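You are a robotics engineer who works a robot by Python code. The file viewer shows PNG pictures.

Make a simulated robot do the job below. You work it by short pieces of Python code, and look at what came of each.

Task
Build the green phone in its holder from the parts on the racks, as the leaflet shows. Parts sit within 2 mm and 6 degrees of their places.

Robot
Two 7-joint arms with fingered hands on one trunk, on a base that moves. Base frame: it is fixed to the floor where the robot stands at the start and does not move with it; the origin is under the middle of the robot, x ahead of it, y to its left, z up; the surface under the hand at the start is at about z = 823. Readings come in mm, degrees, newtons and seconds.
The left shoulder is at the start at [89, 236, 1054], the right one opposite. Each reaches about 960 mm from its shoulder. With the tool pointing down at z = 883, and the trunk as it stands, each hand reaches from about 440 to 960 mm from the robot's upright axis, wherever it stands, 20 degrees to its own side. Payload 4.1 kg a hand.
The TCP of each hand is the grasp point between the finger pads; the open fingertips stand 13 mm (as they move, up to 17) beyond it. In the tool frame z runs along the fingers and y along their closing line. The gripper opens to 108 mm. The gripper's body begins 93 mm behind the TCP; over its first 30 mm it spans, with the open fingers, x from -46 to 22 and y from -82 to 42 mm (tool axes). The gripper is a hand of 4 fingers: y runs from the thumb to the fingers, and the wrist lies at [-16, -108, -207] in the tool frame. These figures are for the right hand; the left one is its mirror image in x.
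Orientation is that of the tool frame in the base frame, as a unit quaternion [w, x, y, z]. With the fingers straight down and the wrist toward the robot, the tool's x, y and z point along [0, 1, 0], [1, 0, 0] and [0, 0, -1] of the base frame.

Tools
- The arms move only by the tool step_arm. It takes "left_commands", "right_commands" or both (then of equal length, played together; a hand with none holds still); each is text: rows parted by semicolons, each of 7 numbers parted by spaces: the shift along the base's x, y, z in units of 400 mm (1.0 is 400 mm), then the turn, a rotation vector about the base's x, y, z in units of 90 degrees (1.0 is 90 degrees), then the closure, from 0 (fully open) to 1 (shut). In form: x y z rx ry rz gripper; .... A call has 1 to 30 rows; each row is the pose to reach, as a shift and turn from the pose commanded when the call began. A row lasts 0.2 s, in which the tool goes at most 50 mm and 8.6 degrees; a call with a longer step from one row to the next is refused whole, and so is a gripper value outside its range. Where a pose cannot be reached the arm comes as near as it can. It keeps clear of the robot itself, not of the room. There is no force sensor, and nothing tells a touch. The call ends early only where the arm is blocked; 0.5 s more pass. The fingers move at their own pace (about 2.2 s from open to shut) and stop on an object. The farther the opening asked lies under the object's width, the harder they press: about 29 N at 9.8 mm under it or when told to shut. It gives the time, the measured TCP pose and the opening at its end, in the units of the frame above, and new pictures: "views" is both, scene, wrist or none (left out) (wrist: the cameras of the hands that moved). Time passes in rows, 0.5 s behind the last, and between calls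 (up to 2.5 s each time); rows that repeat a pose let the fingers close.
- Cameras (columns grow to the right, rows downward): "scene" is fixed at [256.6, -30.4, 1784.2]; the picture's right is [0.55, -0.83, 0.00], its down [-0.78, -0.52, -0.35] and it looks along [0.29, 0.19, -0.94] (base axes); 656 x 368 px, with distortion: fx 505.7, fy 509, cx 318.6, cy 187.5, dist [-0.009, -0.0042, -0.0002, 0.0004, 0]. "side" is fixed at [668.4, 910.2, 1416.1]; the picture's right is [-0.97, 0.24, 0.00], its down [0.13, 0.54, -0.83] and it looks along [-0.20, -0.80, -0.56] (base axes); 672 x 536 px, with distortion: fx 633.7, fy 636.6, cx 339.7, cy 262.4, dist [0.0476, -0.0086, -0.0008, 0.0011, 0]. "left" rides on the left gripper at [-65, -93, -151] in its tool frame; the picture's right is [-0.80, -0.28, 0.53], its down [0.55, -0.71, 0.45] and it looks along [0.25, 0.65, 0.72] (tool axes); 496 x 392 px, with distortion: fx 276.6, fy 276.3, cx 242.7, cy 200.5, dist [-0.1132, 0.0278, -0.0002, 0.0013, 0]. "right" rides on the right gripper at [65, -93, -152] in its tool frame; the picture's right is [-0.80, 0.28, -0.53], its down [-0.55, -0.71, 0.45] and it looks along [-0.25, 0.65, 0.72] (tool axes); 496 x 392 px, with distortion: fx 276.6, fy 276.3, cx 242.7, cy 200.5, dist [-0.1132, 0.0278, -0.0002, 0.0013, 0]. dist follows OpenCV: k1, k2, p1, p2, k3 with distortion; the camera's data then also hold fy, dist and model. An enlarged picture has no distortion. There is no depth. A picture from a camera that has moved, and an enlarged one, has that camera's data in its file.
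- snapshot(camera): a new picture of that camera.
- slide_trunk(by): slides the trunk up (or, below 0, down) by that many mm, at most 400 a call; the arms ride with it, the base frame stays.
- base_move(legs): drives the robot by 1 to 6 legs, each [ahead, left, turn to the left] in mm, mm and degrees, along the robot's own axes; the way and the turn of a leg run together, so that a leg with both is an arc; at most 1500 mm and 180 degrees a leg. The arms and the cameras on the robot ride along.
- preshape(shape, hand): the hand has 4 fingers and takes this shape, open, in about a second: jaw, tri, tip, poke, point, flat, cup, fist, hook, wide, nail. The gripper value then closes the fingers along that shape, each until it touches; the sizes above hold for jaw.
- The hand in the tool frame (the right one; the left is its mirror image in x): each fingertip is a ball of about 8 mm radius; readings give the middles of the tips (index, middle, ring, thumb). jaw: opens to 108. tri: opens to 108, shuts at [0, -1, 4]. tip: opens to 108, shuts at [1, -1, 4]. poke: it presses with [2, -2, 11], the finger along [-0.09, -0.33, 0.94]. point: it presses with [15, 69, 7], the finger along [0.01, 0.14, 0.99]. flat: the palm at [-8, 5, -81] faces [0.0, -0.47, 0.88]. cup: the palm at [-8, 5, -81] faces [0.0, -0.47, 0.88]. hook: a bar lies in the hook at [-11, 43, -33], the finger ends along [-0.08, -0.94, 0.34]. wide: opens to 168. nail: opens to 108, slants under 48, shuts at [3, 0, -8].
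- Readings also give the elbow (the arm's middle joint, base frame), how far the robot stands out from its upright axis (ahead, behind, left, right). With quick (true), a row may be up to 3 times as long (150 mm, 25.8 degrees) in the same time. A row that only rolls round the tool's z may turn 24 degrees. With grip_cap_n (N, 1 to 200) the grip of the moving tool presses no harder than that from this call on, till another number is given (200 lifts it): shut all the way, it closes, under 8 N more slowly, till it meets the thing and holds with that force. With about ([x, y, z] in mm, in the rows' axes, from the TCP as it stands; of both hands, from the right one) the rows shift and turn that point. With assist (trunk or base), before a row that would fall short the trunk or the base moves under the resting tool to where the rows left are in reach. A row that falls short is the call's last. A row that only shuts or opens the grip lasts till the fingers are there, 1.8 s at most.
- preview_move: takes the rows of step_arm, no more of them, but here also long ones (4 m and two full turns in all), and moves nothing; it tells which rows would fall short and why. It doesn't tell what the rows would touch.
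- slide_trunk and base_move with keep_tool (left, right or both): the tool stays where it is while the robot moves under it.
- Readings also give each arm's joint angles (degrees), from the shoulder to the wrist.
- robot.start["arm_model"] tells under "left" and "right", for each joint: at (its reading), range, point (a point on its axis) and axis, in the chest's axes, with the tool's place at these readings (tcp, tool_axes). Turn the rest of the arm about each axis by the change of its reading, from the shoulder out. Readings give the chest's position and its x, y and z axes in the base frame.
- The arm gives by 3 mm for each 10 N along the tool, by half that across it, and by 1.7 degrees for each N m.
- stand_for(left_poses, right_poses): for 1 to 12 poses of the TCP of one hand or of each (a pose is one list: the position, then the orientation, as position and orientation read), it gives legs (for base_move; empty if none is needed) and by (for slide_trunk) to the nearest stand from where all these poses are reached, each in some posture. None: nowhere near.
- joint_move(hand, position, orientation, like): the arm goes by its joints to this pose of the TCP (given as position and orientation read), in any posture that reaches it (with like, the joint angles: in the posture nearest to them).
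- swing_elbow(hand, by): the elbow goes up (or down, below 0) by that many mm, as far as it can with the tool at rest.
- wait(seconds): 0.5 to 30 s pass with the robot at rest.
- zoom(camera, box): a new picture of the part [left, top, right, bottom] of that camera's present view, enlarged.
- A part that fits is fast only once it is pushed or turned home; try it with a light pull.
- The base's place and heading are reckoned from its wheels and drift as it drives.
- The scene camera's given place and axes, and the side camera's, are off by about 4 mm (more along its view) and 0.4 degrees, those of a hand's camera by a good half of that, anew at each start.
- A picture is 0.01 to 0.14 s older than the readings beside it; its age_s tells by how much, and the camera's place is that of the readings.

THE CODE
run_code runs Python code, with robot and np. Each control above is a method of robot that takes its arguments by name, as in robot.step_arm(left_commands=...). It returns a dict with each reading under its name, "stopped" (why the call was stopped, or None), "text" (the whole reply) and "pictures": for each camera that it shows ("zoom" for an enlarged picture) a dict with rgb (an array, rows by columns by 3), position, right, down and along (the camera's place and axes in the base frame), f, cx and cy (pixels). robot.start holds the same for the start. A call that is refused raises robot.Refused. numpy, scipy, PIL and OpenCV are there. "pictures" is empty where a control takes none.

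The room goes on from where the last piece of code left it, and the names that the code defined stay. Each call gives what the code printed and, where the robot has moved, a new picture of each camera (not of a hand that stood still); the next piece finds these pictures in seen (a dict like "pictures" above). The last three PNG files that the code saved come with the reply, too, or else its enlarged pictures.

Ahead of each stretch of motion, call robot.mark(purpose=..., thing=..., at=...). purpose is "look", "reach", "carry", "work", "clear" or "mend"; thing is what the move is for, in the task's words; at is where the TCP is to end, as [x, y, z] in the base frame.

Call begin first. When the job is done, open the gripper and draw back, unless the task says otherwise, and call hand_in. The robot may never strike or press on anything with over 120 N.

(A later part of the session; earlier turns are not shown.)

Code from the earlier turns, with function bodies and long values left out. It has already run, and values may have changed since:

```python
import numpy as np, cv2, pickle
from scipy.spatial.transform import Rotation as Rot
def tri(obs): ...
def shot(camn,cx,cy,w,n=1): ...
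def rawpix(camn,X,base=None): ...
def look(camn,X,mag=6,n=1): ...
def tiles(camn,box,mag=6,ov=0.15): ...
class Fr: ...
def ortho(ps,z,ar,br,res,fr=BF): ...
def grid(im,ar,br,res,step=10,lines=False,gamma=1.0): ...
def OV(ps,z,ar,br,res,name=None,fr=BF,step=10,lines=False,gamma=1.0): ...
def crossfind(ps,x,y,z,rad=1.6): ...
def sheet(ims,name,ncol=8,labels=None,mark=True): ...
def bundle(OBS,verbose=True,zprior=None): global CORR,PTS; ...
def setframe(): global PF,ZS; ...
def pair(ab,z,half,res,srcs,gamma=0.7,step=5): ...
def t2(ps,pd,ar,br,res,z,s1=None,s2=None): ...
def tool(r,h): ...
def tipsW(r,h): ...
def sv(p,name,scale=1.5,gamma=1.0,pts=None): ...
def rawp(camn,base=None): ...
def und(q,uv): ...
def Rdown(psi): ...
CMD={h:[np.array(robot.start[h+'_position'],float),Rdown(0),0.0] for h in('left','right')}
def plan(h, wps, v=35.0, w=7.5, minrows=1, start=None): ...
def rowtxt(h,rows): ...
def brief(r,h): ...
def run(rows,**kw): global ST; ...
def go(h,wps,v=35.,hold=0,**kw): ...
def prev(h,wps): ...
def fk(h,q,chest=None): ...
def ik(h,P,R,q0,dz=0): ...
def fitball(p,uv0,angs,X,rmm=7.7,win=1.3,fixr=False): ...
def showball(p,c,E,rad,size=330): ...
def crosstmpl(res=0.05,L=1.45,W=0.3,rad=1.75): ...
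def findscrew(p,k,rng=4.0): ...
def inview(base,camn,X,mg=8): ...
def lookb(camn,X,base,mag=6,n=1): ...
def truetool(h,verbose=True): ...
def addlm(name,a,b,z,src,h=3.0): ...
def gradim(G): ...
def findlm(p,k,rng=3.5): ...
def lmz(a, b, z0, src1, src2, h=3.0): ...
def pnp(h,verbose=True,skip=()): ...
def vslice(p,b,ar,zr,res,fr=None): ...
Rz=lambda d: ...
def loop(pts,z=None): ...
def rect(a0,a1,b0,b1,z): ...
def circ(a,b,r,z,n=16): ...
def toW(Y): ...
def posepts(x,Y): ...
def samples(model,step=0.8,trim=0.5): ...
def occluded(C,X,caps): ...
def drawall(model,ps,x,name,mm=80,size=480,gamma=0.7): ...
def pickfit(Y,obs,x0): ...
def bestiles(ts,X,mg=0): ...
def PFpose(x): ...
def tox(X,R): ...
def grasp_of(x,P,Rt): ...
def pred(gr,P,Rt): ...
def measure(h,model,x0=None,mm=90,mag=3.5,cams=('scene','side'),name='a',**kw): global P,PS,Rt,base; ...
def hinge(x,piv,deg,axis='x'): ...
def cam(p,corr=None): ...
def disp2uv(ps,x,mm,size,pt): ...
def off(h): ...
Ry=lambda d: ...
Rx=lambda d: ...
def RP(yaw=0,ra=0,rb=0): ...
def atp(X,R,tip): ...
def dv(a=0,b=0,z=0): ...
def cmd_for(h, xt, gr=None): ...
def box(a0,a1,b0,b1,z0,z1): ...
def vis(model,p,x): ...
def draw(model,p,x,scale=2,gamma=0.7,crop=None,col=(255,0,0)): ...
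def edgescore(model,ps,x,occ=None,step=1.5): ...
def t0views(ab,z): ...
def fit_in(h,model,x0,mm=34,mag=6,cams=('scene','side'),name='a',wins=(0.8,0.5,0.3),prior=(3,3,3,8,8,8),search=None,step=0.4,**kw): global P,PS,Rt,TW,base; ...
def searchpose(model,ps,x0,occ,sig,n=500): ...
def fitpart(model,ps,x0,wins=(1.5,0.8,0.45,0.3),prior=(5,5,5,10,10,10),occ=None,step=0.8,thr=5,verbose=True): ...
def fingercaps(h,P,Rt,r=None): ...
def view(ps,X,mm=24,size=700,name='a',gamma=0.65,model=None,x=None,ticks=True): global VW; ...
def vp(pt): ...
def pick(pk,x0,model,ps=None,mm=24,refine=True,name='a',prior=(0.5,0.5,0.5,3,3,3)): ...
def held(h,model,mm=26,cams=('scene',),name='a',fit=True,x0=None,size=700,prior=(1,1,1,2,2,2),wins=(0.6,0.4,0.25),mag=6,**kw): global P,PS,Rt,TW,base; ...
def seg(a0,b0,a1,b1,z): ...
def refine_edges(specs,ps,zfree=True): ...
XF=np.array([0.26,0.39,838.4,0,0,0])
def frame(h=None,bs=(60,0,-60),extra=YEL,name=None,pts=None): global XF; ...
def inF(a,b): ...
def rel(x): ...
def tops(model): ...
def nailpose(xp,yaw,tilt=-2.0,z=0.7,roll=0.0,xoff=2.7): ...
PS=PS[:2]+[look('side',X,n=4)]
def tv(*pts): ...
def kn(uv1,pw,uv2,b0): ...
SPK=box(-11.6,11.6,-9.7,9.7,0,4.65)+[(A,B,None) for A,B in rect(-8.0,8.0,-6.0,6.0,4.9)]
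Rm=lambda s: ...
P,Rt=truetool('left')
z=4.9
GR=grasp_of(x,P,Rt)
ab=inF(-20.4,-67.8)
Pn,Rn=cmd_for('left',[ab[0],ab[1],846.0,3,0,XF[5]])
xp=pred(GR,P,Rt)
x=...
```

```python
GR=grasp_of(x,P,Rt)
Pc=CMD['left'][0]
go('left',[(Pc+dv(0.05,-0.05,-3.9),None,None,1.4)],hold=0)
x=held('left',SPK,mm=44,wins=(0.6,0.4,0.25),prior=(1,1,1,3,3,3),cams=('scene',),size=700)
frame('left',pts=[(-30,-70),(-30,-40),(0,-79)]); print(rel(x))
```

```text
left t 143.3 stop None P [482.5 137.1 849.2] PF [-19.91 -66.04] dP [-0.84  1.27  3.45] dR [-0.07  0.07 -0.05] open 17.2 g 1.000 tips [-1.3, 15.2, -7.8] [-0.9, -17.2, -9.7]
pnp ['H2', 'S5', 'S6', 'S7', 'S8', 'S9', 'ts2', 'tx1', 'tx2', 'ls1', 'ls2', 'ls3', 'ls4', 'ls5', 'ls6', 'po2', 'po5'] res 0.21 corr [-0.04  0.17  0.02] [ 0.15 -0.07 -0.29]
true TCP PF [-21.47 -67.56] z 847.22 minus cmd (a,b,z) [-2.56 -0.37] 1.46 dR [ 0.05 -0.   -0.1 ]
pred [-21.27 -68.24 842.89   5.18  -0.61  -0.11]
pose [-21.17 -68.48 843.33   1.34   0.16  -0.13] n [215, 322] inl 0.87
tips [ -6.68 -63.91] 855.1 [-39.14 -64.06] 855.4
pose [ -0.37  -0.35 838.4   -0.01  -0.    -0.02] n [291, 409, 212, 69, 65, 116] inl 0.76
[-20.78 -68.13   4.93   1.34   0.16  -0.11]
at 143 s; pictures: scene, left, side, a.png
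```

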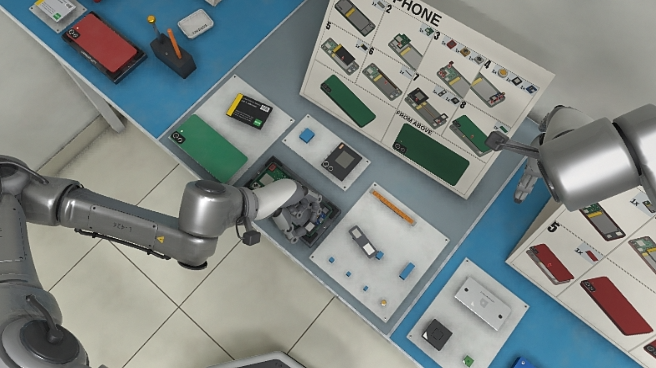

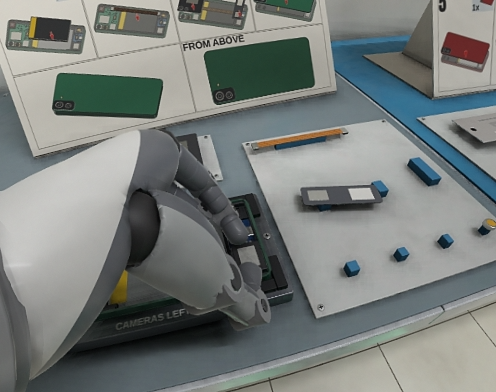

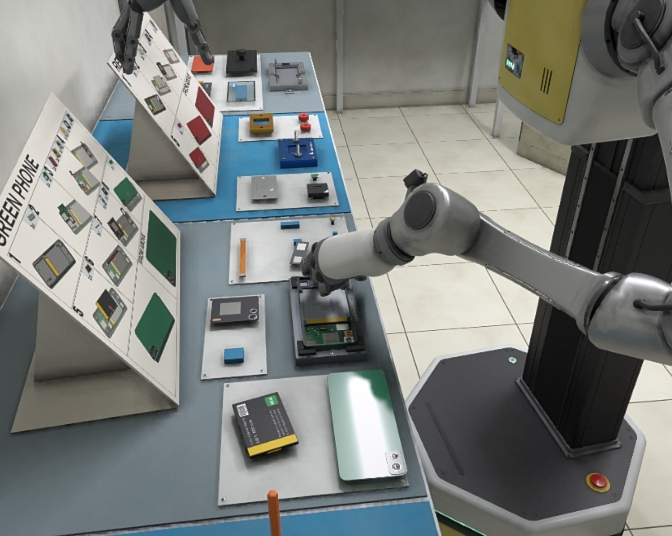

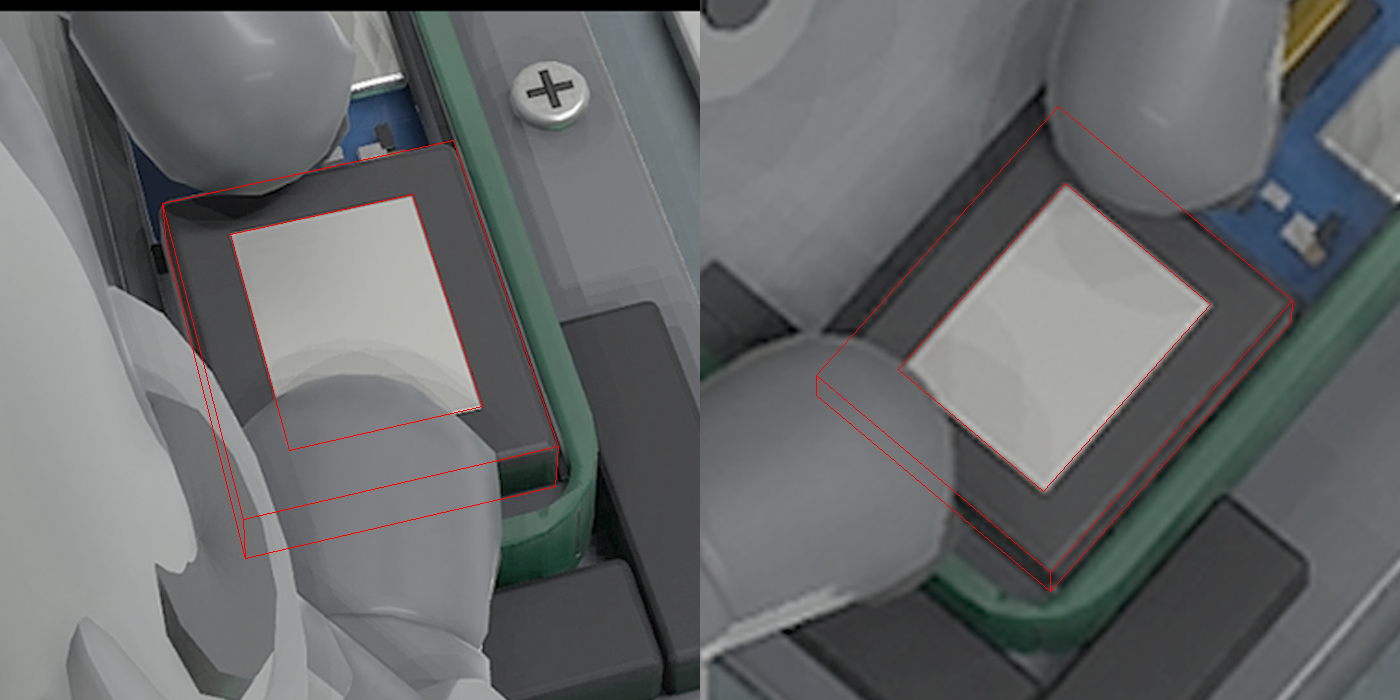

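```python
GR=grasp_of(x,P,Rt)
Pc=CMD['left'][0]
go('left',[(Pc+dv(0.55,0.55,0.0),None,None,1.4),(Pc+dv(0.55,0.55,-0.7),None,None,1.4)],hold=0)
x=held('left',SPK,mm=44,wins=(0.6,0.4,0.25),prior=(1,1,1,3,3,3),cams=('scene',),size=700)
frame('left',pts=[(-30,-70),(-30,-40),(0,-79)]); print(rel(x))
```

```text
left t 144.2 stop None P [483.5 135.8 848.1] PF [-18.75 -67.2 ] dP [-0.46 -0.51  3.05] dR [ 0.01  0.15 -0.07] open 17.4 g 1.000 tips [-1.3, 15.2, -7.8] [-0.9, -17.2, -9.7]
pnp ['H2', 'S5', 'S6', 'S7', 'S8', 'S9', 'ts2', 'tx1', 'tx2', 'ls1', 'ls2', 'ls3', 'ls4', 'ls5', 'ls6', 'po2', 'po5'] res 0.24 corr [ 0.1   0.23 -0.04] [ 0.98  0.62 -1.25]
true TCP PF [-20.75 -67.21] z 846.66 minus cmd (a,b,z) [-2.39 -0.57] 1.61 dR [ 0.05  0.08 -0.13]
pred [-20.46 -68.13 842.77   1.32   0.24  -0.16]
pose [-20.35 -68.12 842.75  -0.17   0.29  -0.31] n [247, 331] inl 0.84
tips [ -5.95 -63.56] 854.5 [-38.41 -63.69] 854.8
pose [ -0.24  -0.16 838.39  -0.    -0.     0.02] n [275, 384, 207, 74, 71, 120] inl 0.79
[-20.14 -67.95   4.35  -0.17   0.29  -0.33]
at 144 s; pictures: scene, side, a.png
```

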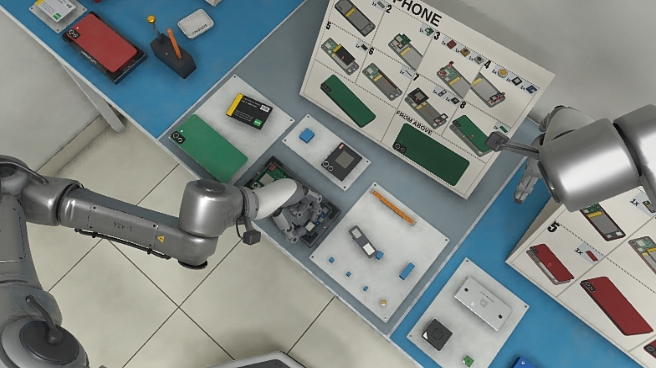

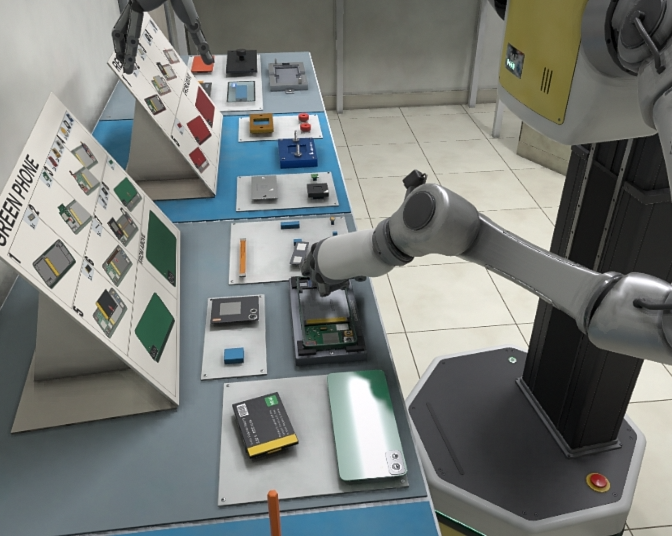

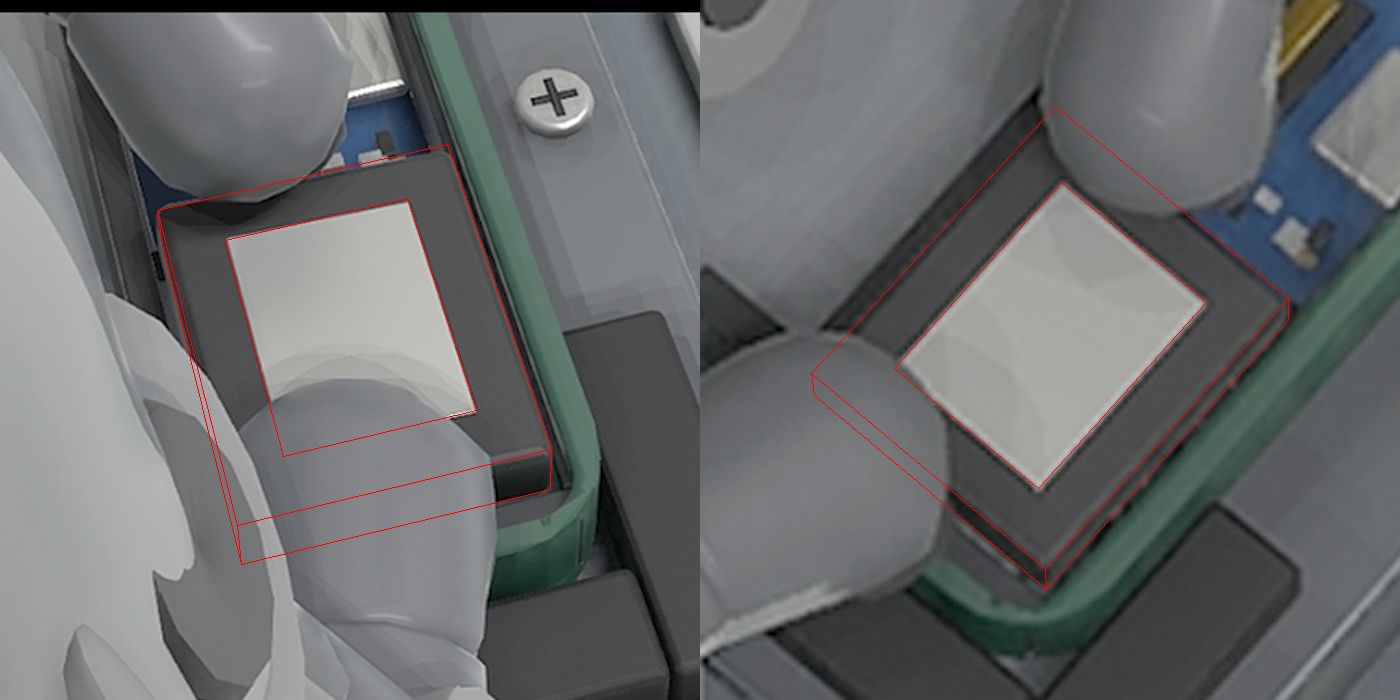

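```python
Pc=CMD['left'][0]
robot.mark(purpose='clear',thing='speaker',at=[float(v) for v in Pc+dv(0,0,7)])
P1=Pc+dv(-0.5,0.0,0.3)
go('left',[(P1,None,None),(None,None,None),(None,None,0.79),(None,None,None),(P1+dv(0,0,7),None,None,3.5)],hold=0)
ab=inF(-20.4,-67.85)
x=held('left',SPK,cams=('scene',),x0=[ab[0],ab[1],838.4,0,0,0],mm=44,size=700,wins=(1.0,0.7,0.5,0.3),prior=(2,2,2,6,6,3))
frame('left',pts=[(-30,-70),(-30,-40),(0,-79)]);print(rel(x))
```

```text
left t 146.5 stop None P [482.5 135.8 853.8] PF [-19.74 -67.33] dP [-0.96 -0.57  1.45] dR [-0.07  0.07 -0.05] open 22.6 g 0.790 tips [-1.2, 18.9, -7.1] [0.6, -19.9, -8.9]
pnp ['H2', 'S5', 'S6', 'S7', 'S8', 'S9', 'ts2', 'tx1', 'tx2', 'ls1', 'ls2', 'ls3', 'ls4', 'ls5', 'ls6', 'po2', 'pc2', 'po5'] res 0.24 corr [0.04 0.24 0.02] [ 1.1  -0.76  0.22]
true TCP PF [-21.55 -66.74] z 853.27 minus cmd (a,b,z) [-2.69 -0.09] 0.91 dR [ 0.12  0.05 -0.07]
pred [-20.61 -68.02 838.4    0.     0.     0.  ]
pose [-20.39 -68.07 838.91  -3.9   -0.06  -1.53] n [161, 389] inl 0.69
tips [ -3.03 -63.19] 860.6 [-41.9 -62.5] 859.9
pose [ -0.35  -0.15 838.39  -0.    -0.    -0.01] n [269, 392, 221, 84, 81, 129] inl 0.73
[-20.03 -67.93   0.51  -3.9   -0.06  -1.52]
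at 146 s; pictures: scene, left, side, a.png
```

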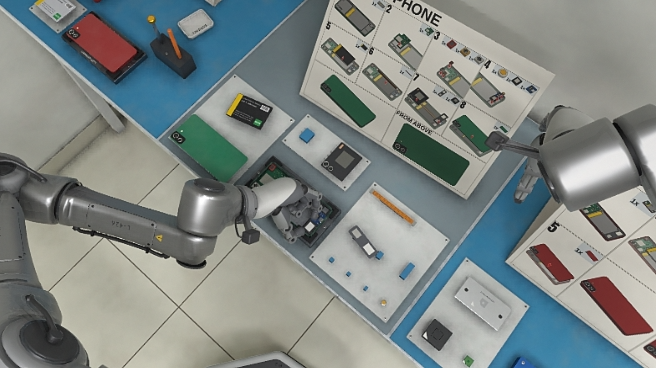

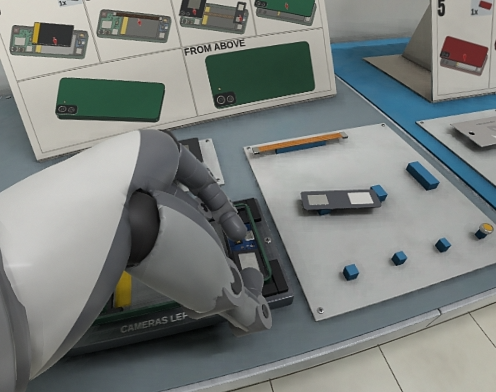

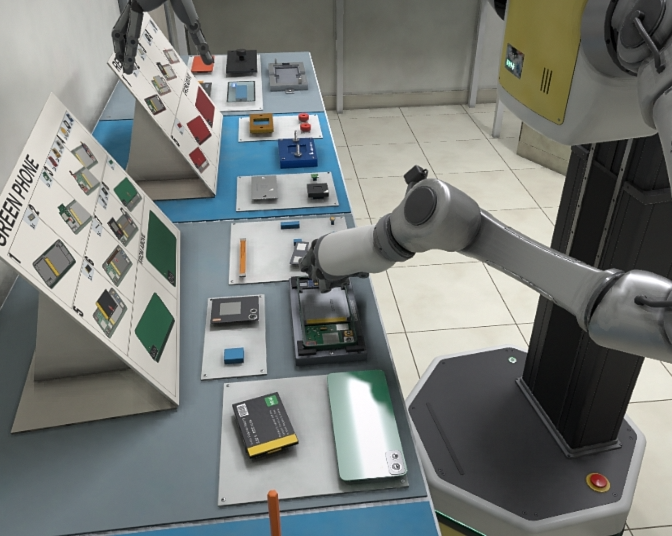

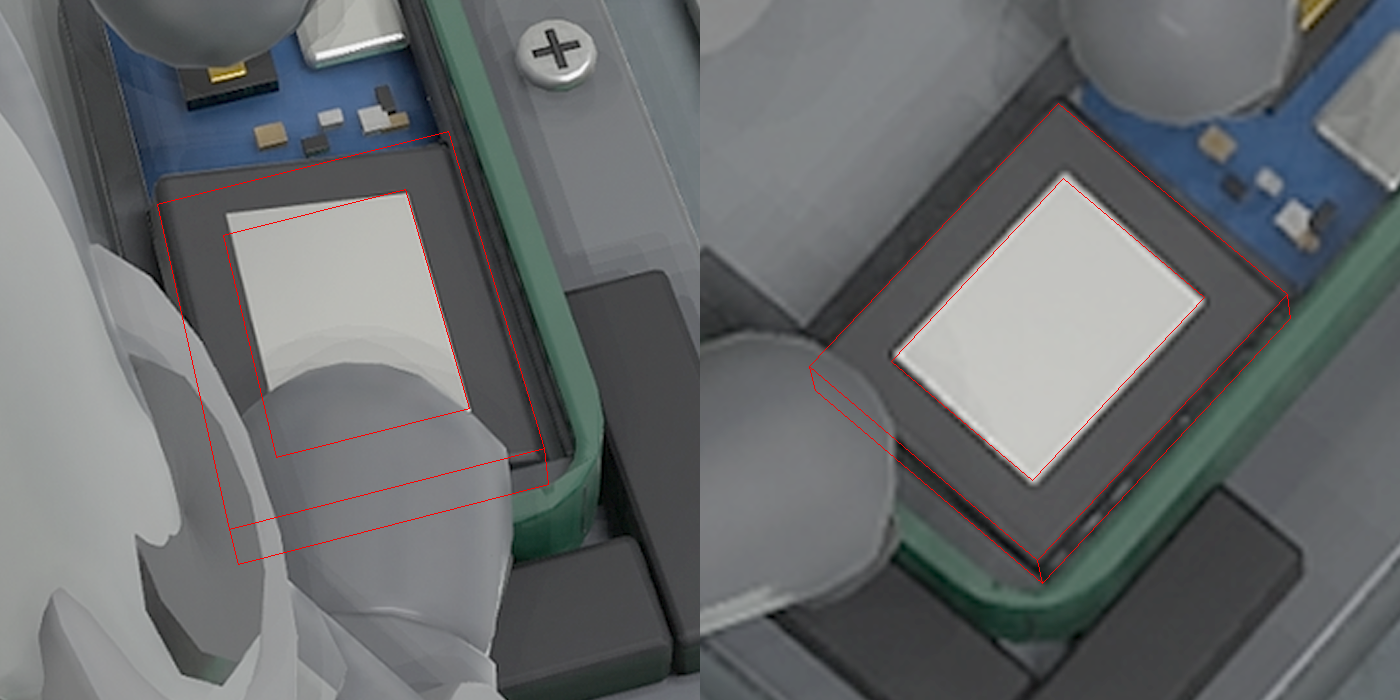

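```python
x=pick([((8,6,z),(226,212)),((8,-6,z),(407,192)),((-8,-6,z),(469,411)),((8,6,z),(1063,171)),((8,-6,z),(1205,301)),((-8,-6,z),(1033,487)),((-8,6,z),(890,355))],x,SPK,mm=44,name='c')
print(rel(x),P)
for c in((11.8,9.95),(11.8,-9.95),(-11.8,9.95),(-11.8,-9.95)):
    Y=posepts(x,np.array([*c,0.])); print(c,(Rz(-XF[5])@np.r_[PF.l(Y)-XF[:2],0])[:2],'%.2f'%(Y[2]-838.4))
```

```text
picked [-20.5  -67.06 840.29  10.06  -0.81  -1.44] res 0.17
pose [-20.52 -67.06 840.22   9.9    0.35  -1.22] n [257, 288] inl 0.81
[-20.16 -66.91   1.82   9.9    0.35  -1.22] [480.78 136.62 853.27]
(11.8, 9.95) [ -8.14 -57.36] 3.46
(11.8, -9.95) [ -8.58 -76.96] 0.03
(-11.8, 9.95) [-31.74 -56.86] 3.60
(-11.8, -9.95) [-32.17 -76.46] 0.18
at 146 s; pictures: c.png
```

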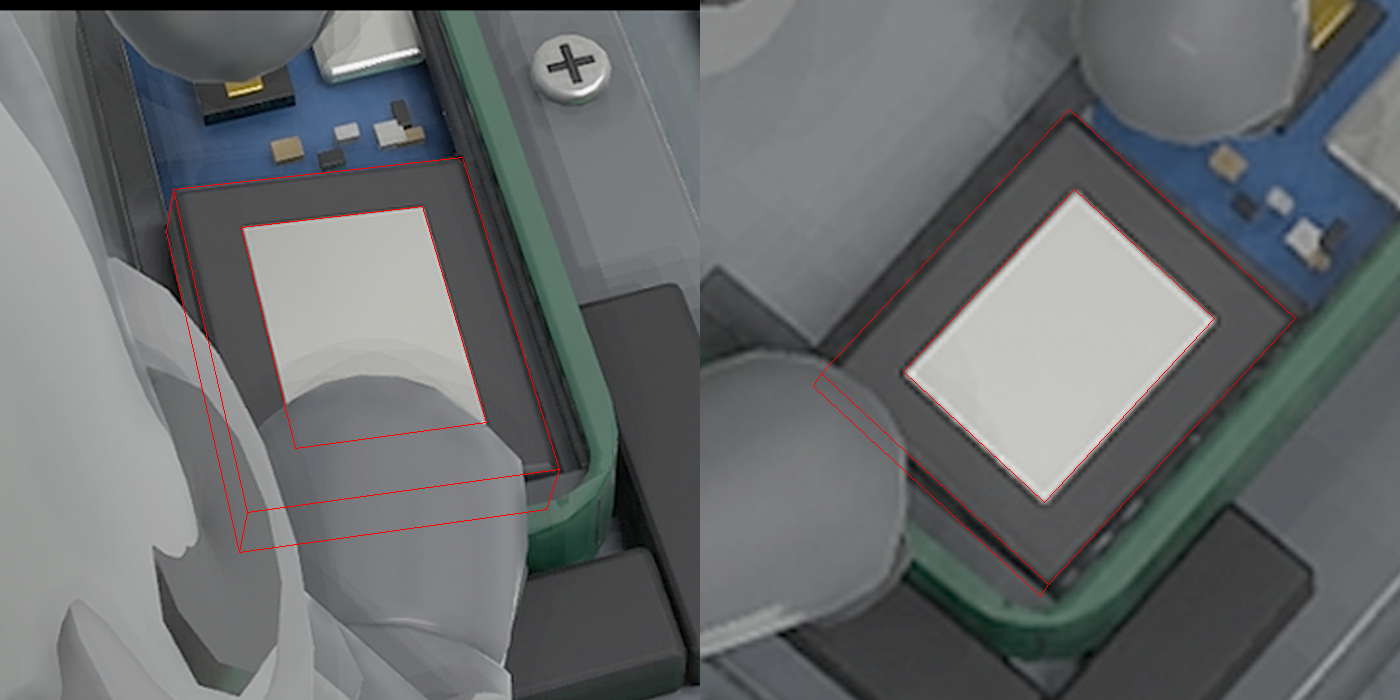

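```python
XSP=x.copy()
Rn=Rz(PF.ang-90)@Ry(-1.2)@Rdown(0)
tip=np.array([0.0,-19.9,-9.0])
ab=inF(-22,-48.0)
Pn=PF.w(ab[0],ab[1],852.3)-Rn@tip+dv(1.3,0.3,-0.4)
robot.mark(purpose='mend',thing='speaker',at=[float(v) for v in Pn+dv(0,-5,0)])
P0=CMD['left'][0]; R0=CMD['left'][1]; rv=Rot.from_matrix(Rn@R0.T).as_rotvec()
Rm=lambda s:Rot.from_rotvec(rv*s).as_matrix()@R0
print(PF.l(Pn),Pn[2])
go('left',[(P0+dv(0,0,4),Rm(0.15),None,4),(Pn+dv(0,0,12),Rm(0.85),None,6),(Pn+dv(0,0,6),Rn,None,4),(Pn,None,None,3)],hold=0)
x=held('left',SPK,cams=('scene',),x0=XSP,mm=50,size=700,wins=(0.5,0.3),prior=(1,1,1,2,2,2))
frame('left',pts=[(-30,-70),(-30,-40),(0,-79)]);print(rel(x))
```

```text
[-21.06 -67.93] 843.3187280044052
left t 149.8 stop None P [479.8 135.1 844.9] PF [-22.33 -68.36] dP [-1.32 -0.27  1.58] dR [-0.06  0.04 -0.18] open 22.3 g 0.790 tips [-2.2, 20.4, -6.5] [0.6, -19.9, -8.9]
pnp ['S10', 'S5', 'S6', 'S7', 'S9', 'ts4', 'tx2', 'tx3', 'pc1', 'pc2', 'po5'] res 0.18 corr [ 0.15  0.05 -0.04] [ 1.22 -1.51 -0.51]
true TCP PF [-23.29 -68.06] z 844.94 minus cmd (a,b,z) [-2.24 -0.13] 1.62 dR [-0.09  0.01 -0.11]
pred [-20.52 -67.06 840.22   9.9    0.35  -1.22]
pose [-20.4  -67.08 840.2   10.37  -0.43  -0.77] n [265, 114] inl 0.86
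tips [-25.53 -88.31] 851.9 [-22.66 -47.97] 853.4
pose [ -0.39  -0.07 838.4    0.    -0.     0.09] n [208, 348, 307, 129, 179, 120] inl 0.89
[-20.11 -66.98   1.8   10.37  -0.43  -0.86]
at 150 s; pictures: scene, left, side, a.png
```

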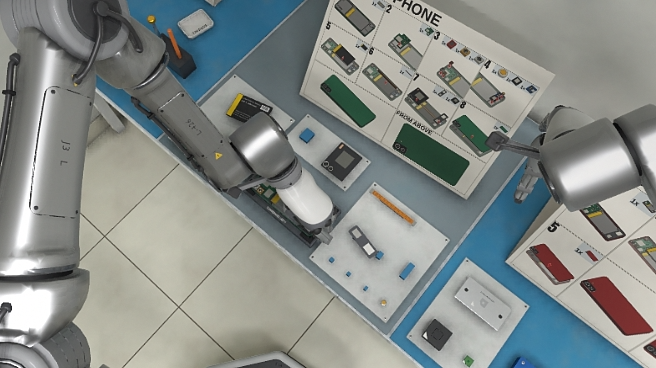

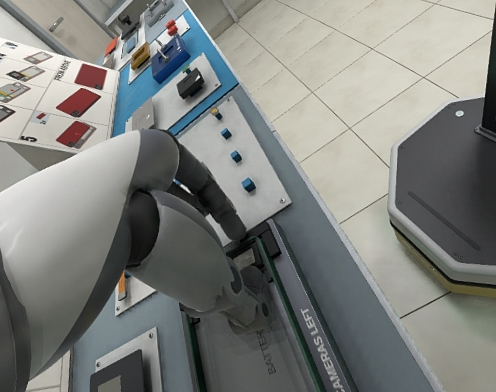

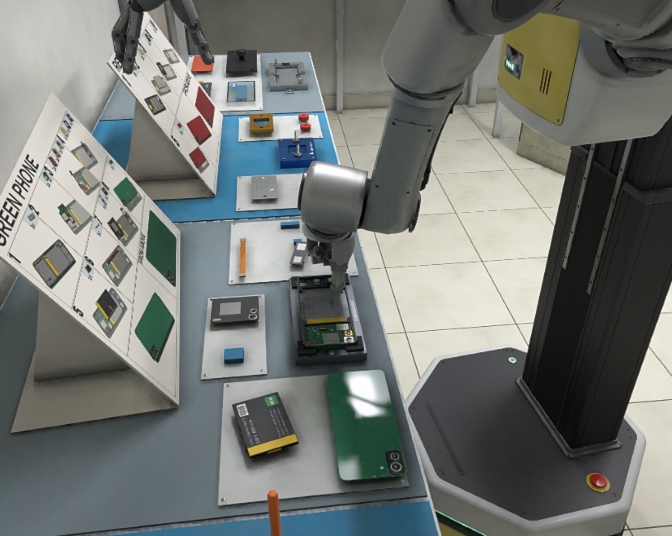

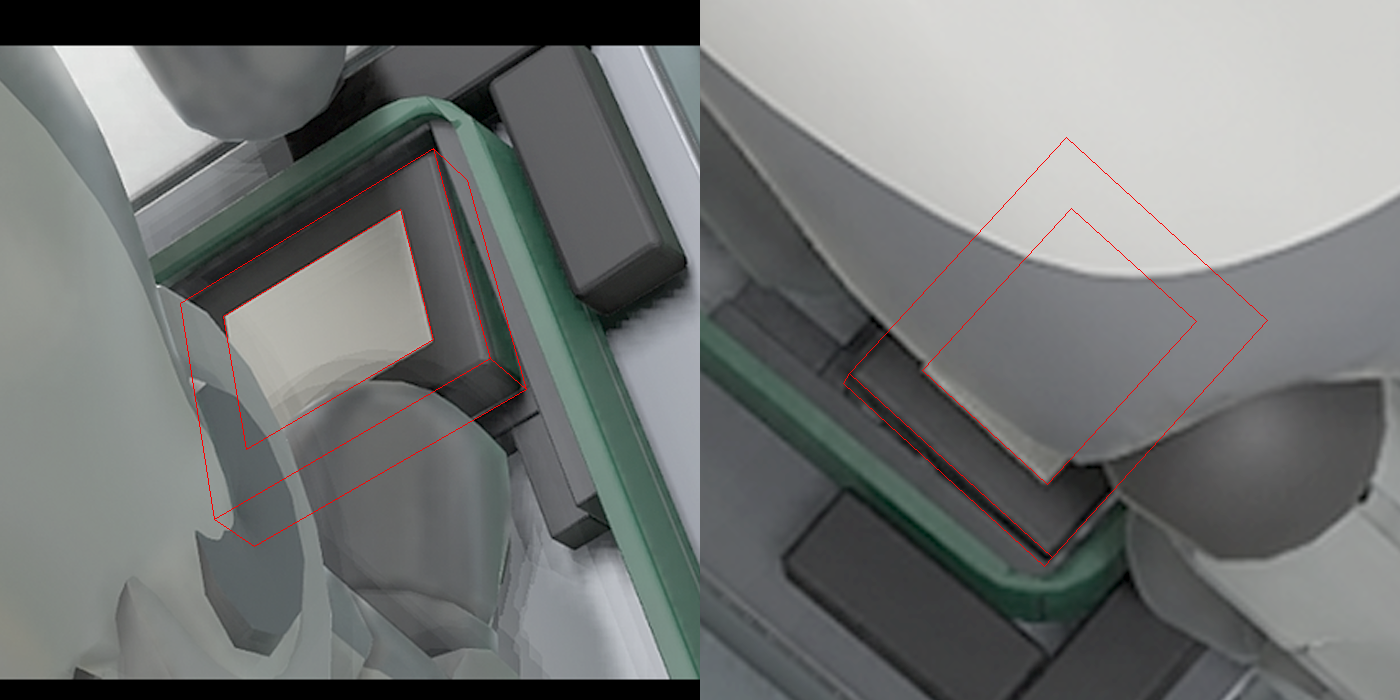

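```python
Pc=CMD['left'][0]
go('left',[(Pc+dv(0.3,-3.0,-1.2),None,None,3.3),(Pc+dv(0.3,-5.8,-1.2),None,None,1.0)],hold=0)
ab=inF(-20.4,-67.85)
x=held('left',SPK,cams=('scene',),x0=[ab[0],ab[1],838.4,0,0,0],mm=50,size=700,fit=False)
frame('left',pts=[(-30,-70),(-30,-40),(0,-79)]);print(rel(x))
```

```text
left t 150.9 stop None P [480.3 129.  843.8] PF [-21.06 -74.35] dP [-0.38 -0.58  1.68] dR [ 0.05  0.03 -0.07] open 23.5 g 0.790 tips [-2.2, 20.4, -6.5] [0.1, -20.7, -9.1]
pnp ['S10', 'S5', 'S6', 'S7', 'S9', 'ts4', 'tx2', 'tx3', 'pc2', 'po5'] res 0.18 corr [ 0.03  0.04 -0.02] [ 0.41 -2.75  0.74]
true TCP PF [-22.22 -73.33] z 842.94 minus cmd (a,b,z) [-1.46  0.4 ] 0.82 dR [-0.02  0.03  0.02]
pred [-20.69 -67.95 838.4    0.     0.     0.  ]
tips [-24.41 -93.58] 849.9 [-22.12 -52.44] 851.6
pose [ -0.13  -0.58 838.4    0.    -0.     0.11] n [216, 357, 308, 120, 164, 109] inl 0.87
[-20.7  -67.33   0.     0.     0.    -0.11]
at 151 s; pictures: scene, left, side, a.png
```

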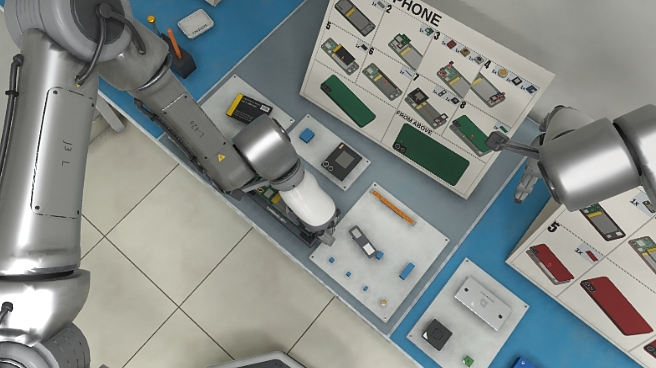

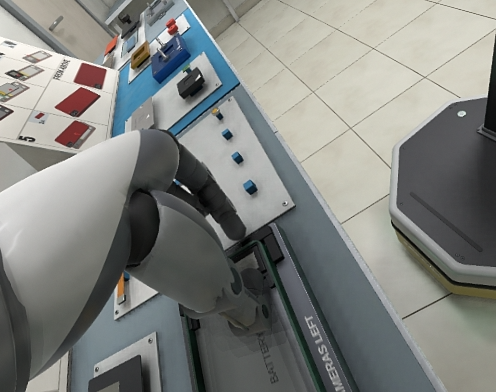

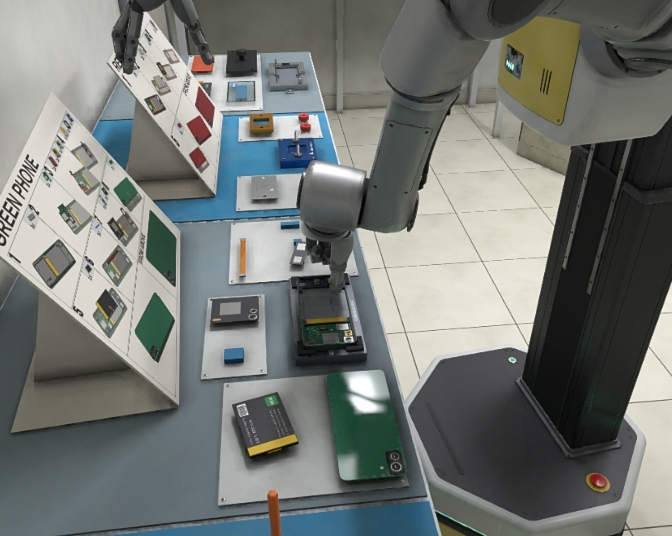

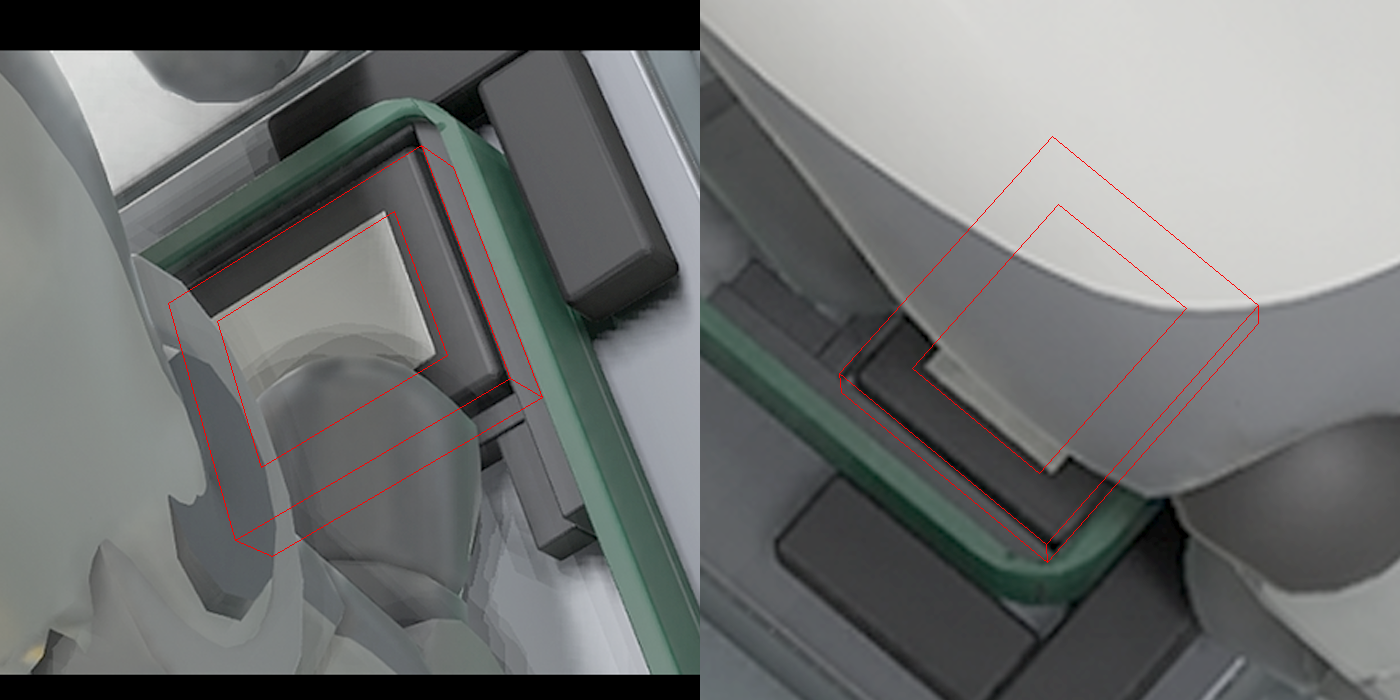

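```python
ab=inF(-20.3,-68.0)
x=fitpart(SPK,PS,[ab[0],ab[1],838.4,0,0,0],wins=(0.6,0.4,0.25),prior=(1,1,1,4,4,3),step=0.4,occ=fingercaps('left',P,Rt)); print(rel(x))
view(PS,PFpose(x)[0]+[0,0,2],mm=40,size=700,name='c',model=SPK,x=x)
```

```text
pose [-20.75 -68.4  838.57   1.42  -0.42   0.53] n [227, 86] inl 0.87
[-20.75 -67.78   0.17   1.42  -0.42   0.42]
at 151 s; pictures: c.png
```

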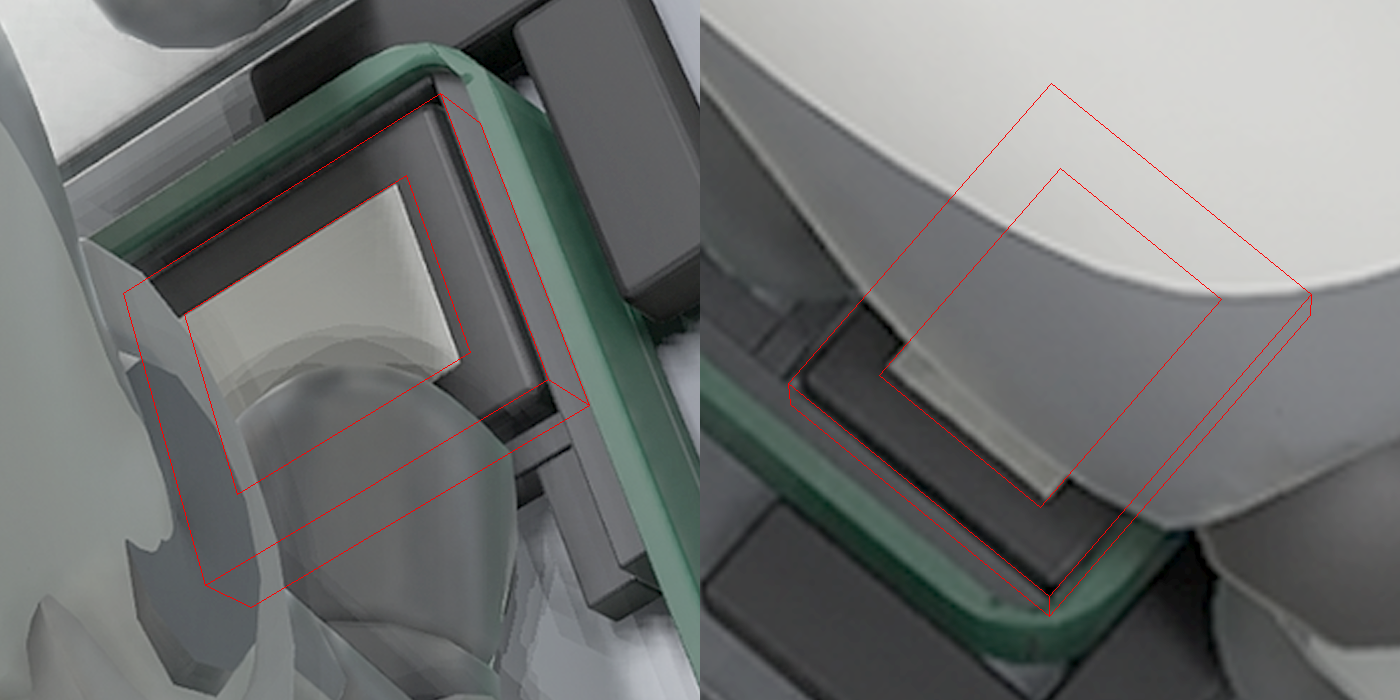

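```python
MOT=[(A,B,None) for A,B in circ(0,0,3.4,4.0,24)]
MOTV=MOT+[(A,B,None) for A,B in circ(0,0,5.0,3.6,24)]
for i in range(24):
    t0,t1=2*np.pi*i/24,2*np.pi*(i+1)/24; tm=(t0+t1)/2
    MOTV.append((np.array([5*np.cos(t0),5*np.sin(t0),0.3]),np.array([5*np.cos(t1),5*np.sin(t1),0.3]),[np.array([np.cos(tm),np.sin(tm),0])]))
XM=np.array([-40.01,-265.85,833.6,0,0,0])
Pc=CMD['left'][0]
Pp=Pc+dv(1.5,-15.0,-0.9)
robot.mark(purpose='work',thing='speaker',at=[float(v) for v in Pp])
go('left',[(Pc+dv(0,0.5,4),None,None,4),(Pp+dv(0,0,5),None,None,8),(Pp,None,None,2.0)],hold=0,grip_cap_n=5)
base=pnp('left');P,Rt=truetool('left')
Tg,Rg=nailpose(XM,-90,tilt=-2.0,z=2.0,roll=0,xoff=2.7)
robot.mark(purpose='reach',thing='motor',at=[float(v) for v in Tg])
Ph=Tg+dv(1.5,0,7)
go('left',[(Pp+dv(0,0,8),None,None,8),(Pp+dv(-1,-10,17),None,None,14),(Ph+dv(1,20,16),Rg,0.89,35),(Ph+dv(0,0,5),Rg,0.89,12),(Ph,None,None,3)],hold=0)
x=held('left',MOT,x0=XM,mm=36,cams=('scene','side'),size=600,prior=(1,1,1,0.1,0.1,0.1))
print('err',PF.l(P)-PF.l(Tg),P[2]-Tg[2])
```

```text
left t 152.8 stop None P [480.4 114.6 844.3] PF [-19.14 -88.62] dP [0.13 0.09 3.08] dR [ 0.05  0.03 -0.07] open 22.4 g 0.790 tips [-2.2, 20.4, -6.5] [0.3, -19.5, -8.9]
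pnp ['S10', 'S6', 'S7', 'S9', 'tx3', 'pc1', 'pc2', 'po5'] res 0.19 corr [ 0.14  0.09 -0.02] [ 0.04 -2.21  0.43]
true TCP PF [-20.32 -89.63] z 843.73 minus cmd (a,b,z) [-1.06 -0.89] 2.52 dR [-0.05  0.04 -0.05]
left t 156.1 stop None P [441.4 -59.7 844.2] PF [ -35.76 -266.46] dP [-0.12 -1.3   1.62] dR [-0.06  0.11  0.05] open 10.7 g 0.890 tips [-2.9, 13.4, -7.4] [-1.6, -13.5, -9.8]
pnp ['S10', 'S8', 'po2', 'po4', 'pc1'] res 0.15 corr [ 0.31  0.14 -0.01] [ 1.09 -2.33  1.6 ]
true TCP PF [ -36.82 -266.4 ] z 842.93 minus cmd (a,b,z) [-1.01 -1.25] 0.36 dR [ 0.07 -0.04  0.06]
pred [ -40.01 -265.85  833.6     0.      0.      0.  ]
pose [ -40.08 -266.05  833.69   -0.     -0.     -0.  ] n [12, 1, 0] inl 1.00
tips [ -39.71 -279.55] 850.8 [ -38.44 -252.58] 852.3
err [ 0.49 -1.25] 7.355086375205019
at 156 s; pictures: scene, left, side, a.png
```

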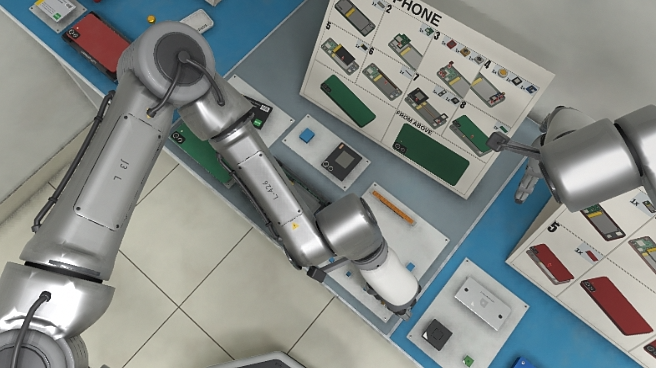

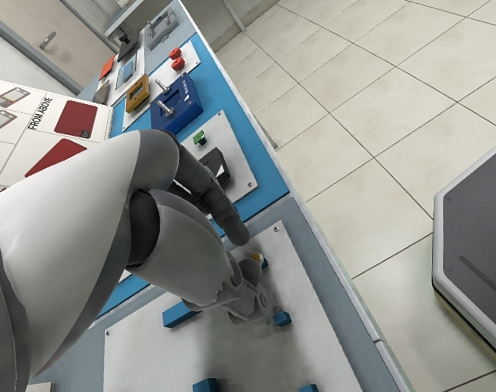

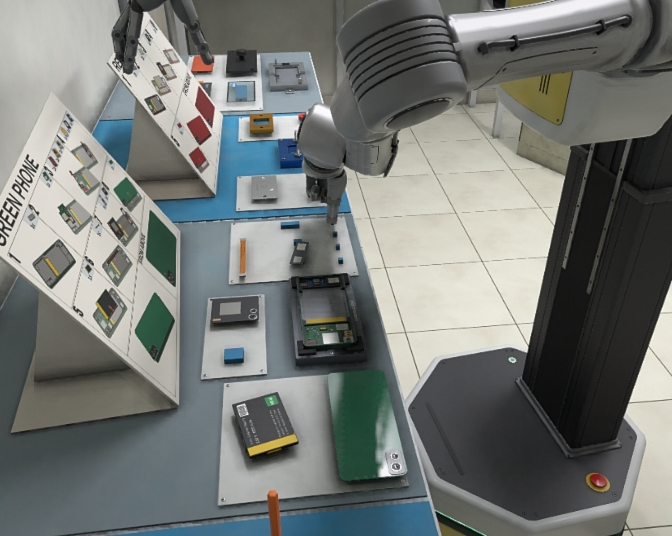

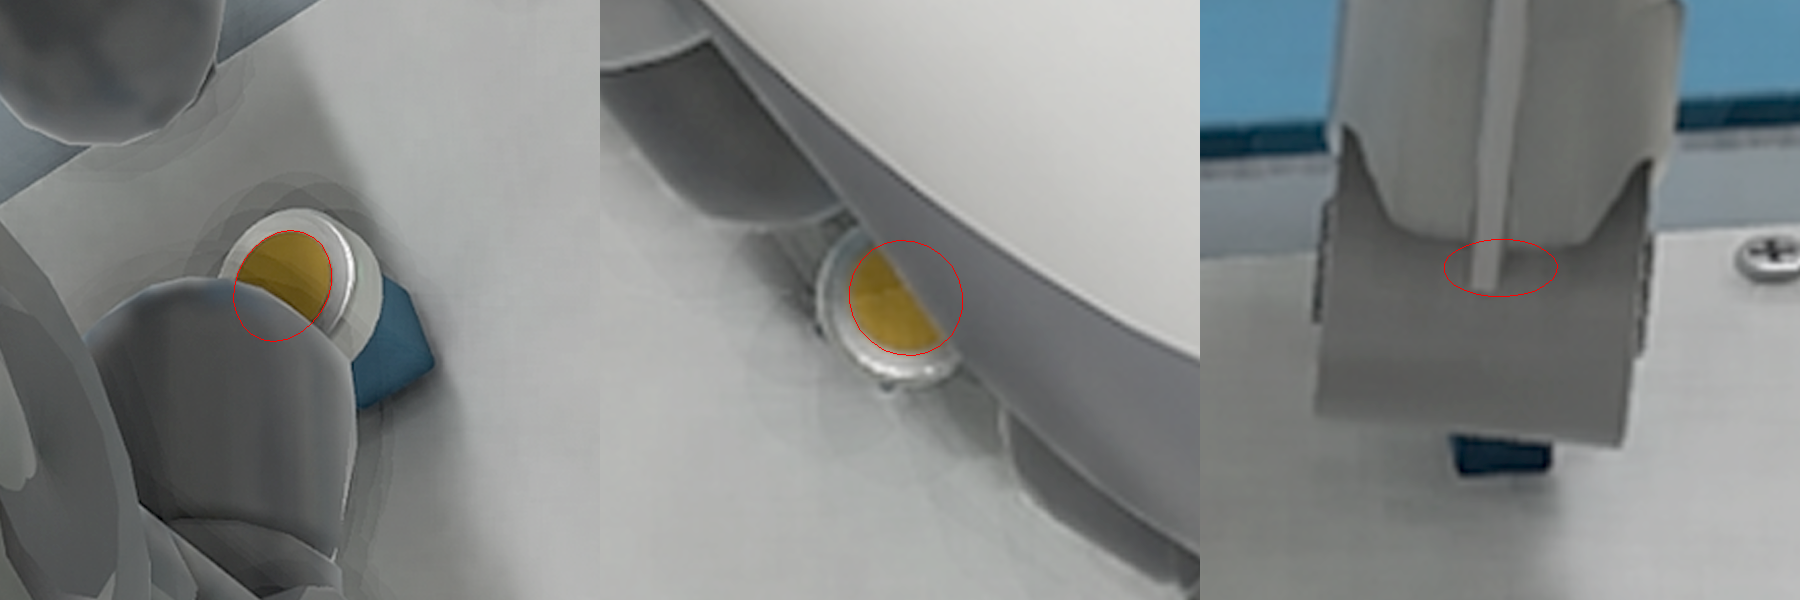

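```python
Pg=CMD['left'][0]-(P-Tg)
go('left',[(Pg+dv(0,0,4),None,None,3.5),(Pg,None,None,2.1)],hold=0)
x=held('left',MOT,x0=XM,mm=36,cams=('scene',),size=700,prior=(1,1,0.2,0.1,0.1,0.1))
print('err',PF.l(P)-PF.l(Tg),P[2]-Tg[2])
```

```text
left t 157.0 stop None P [440.  -58.  837.2] PF [ -37.37 -264.95] dP [-1.2  -0.9   1.98] dR [-0.07 -0.01 -0.07] open 10.7 g 0.890 tips [-2.9, 13.4, -7.4] [-1.6, -13.5, -9.8]
pnp ['S10', 'S8', 'po2', 'po4', 'pc1'] res 0.15 corr [ 0.26  0.08 -0.03] [ 1.51 -3.04  0.17]
true TCP PF [ -37.96 -264.86] z 836.40 minus cmd (a,b,z) [-1.67 -0.96] 1.18 dR [ 0.03 -0.02  0.02]
pred [ -40.01 -265.85  833.6     0.      0.      0.  ]
pose [ -40.01 -266.11  833.61   -0.     -0.      0.  ] n [16, 0] inl 1.00
tips [ -40.86 -278.  ] 844.3 [ -39.57 -251.03] 845.7
err [-0.65  0.29] 0.8205758843432704
at 157 s; pictures: scene, left, side, a.png
```

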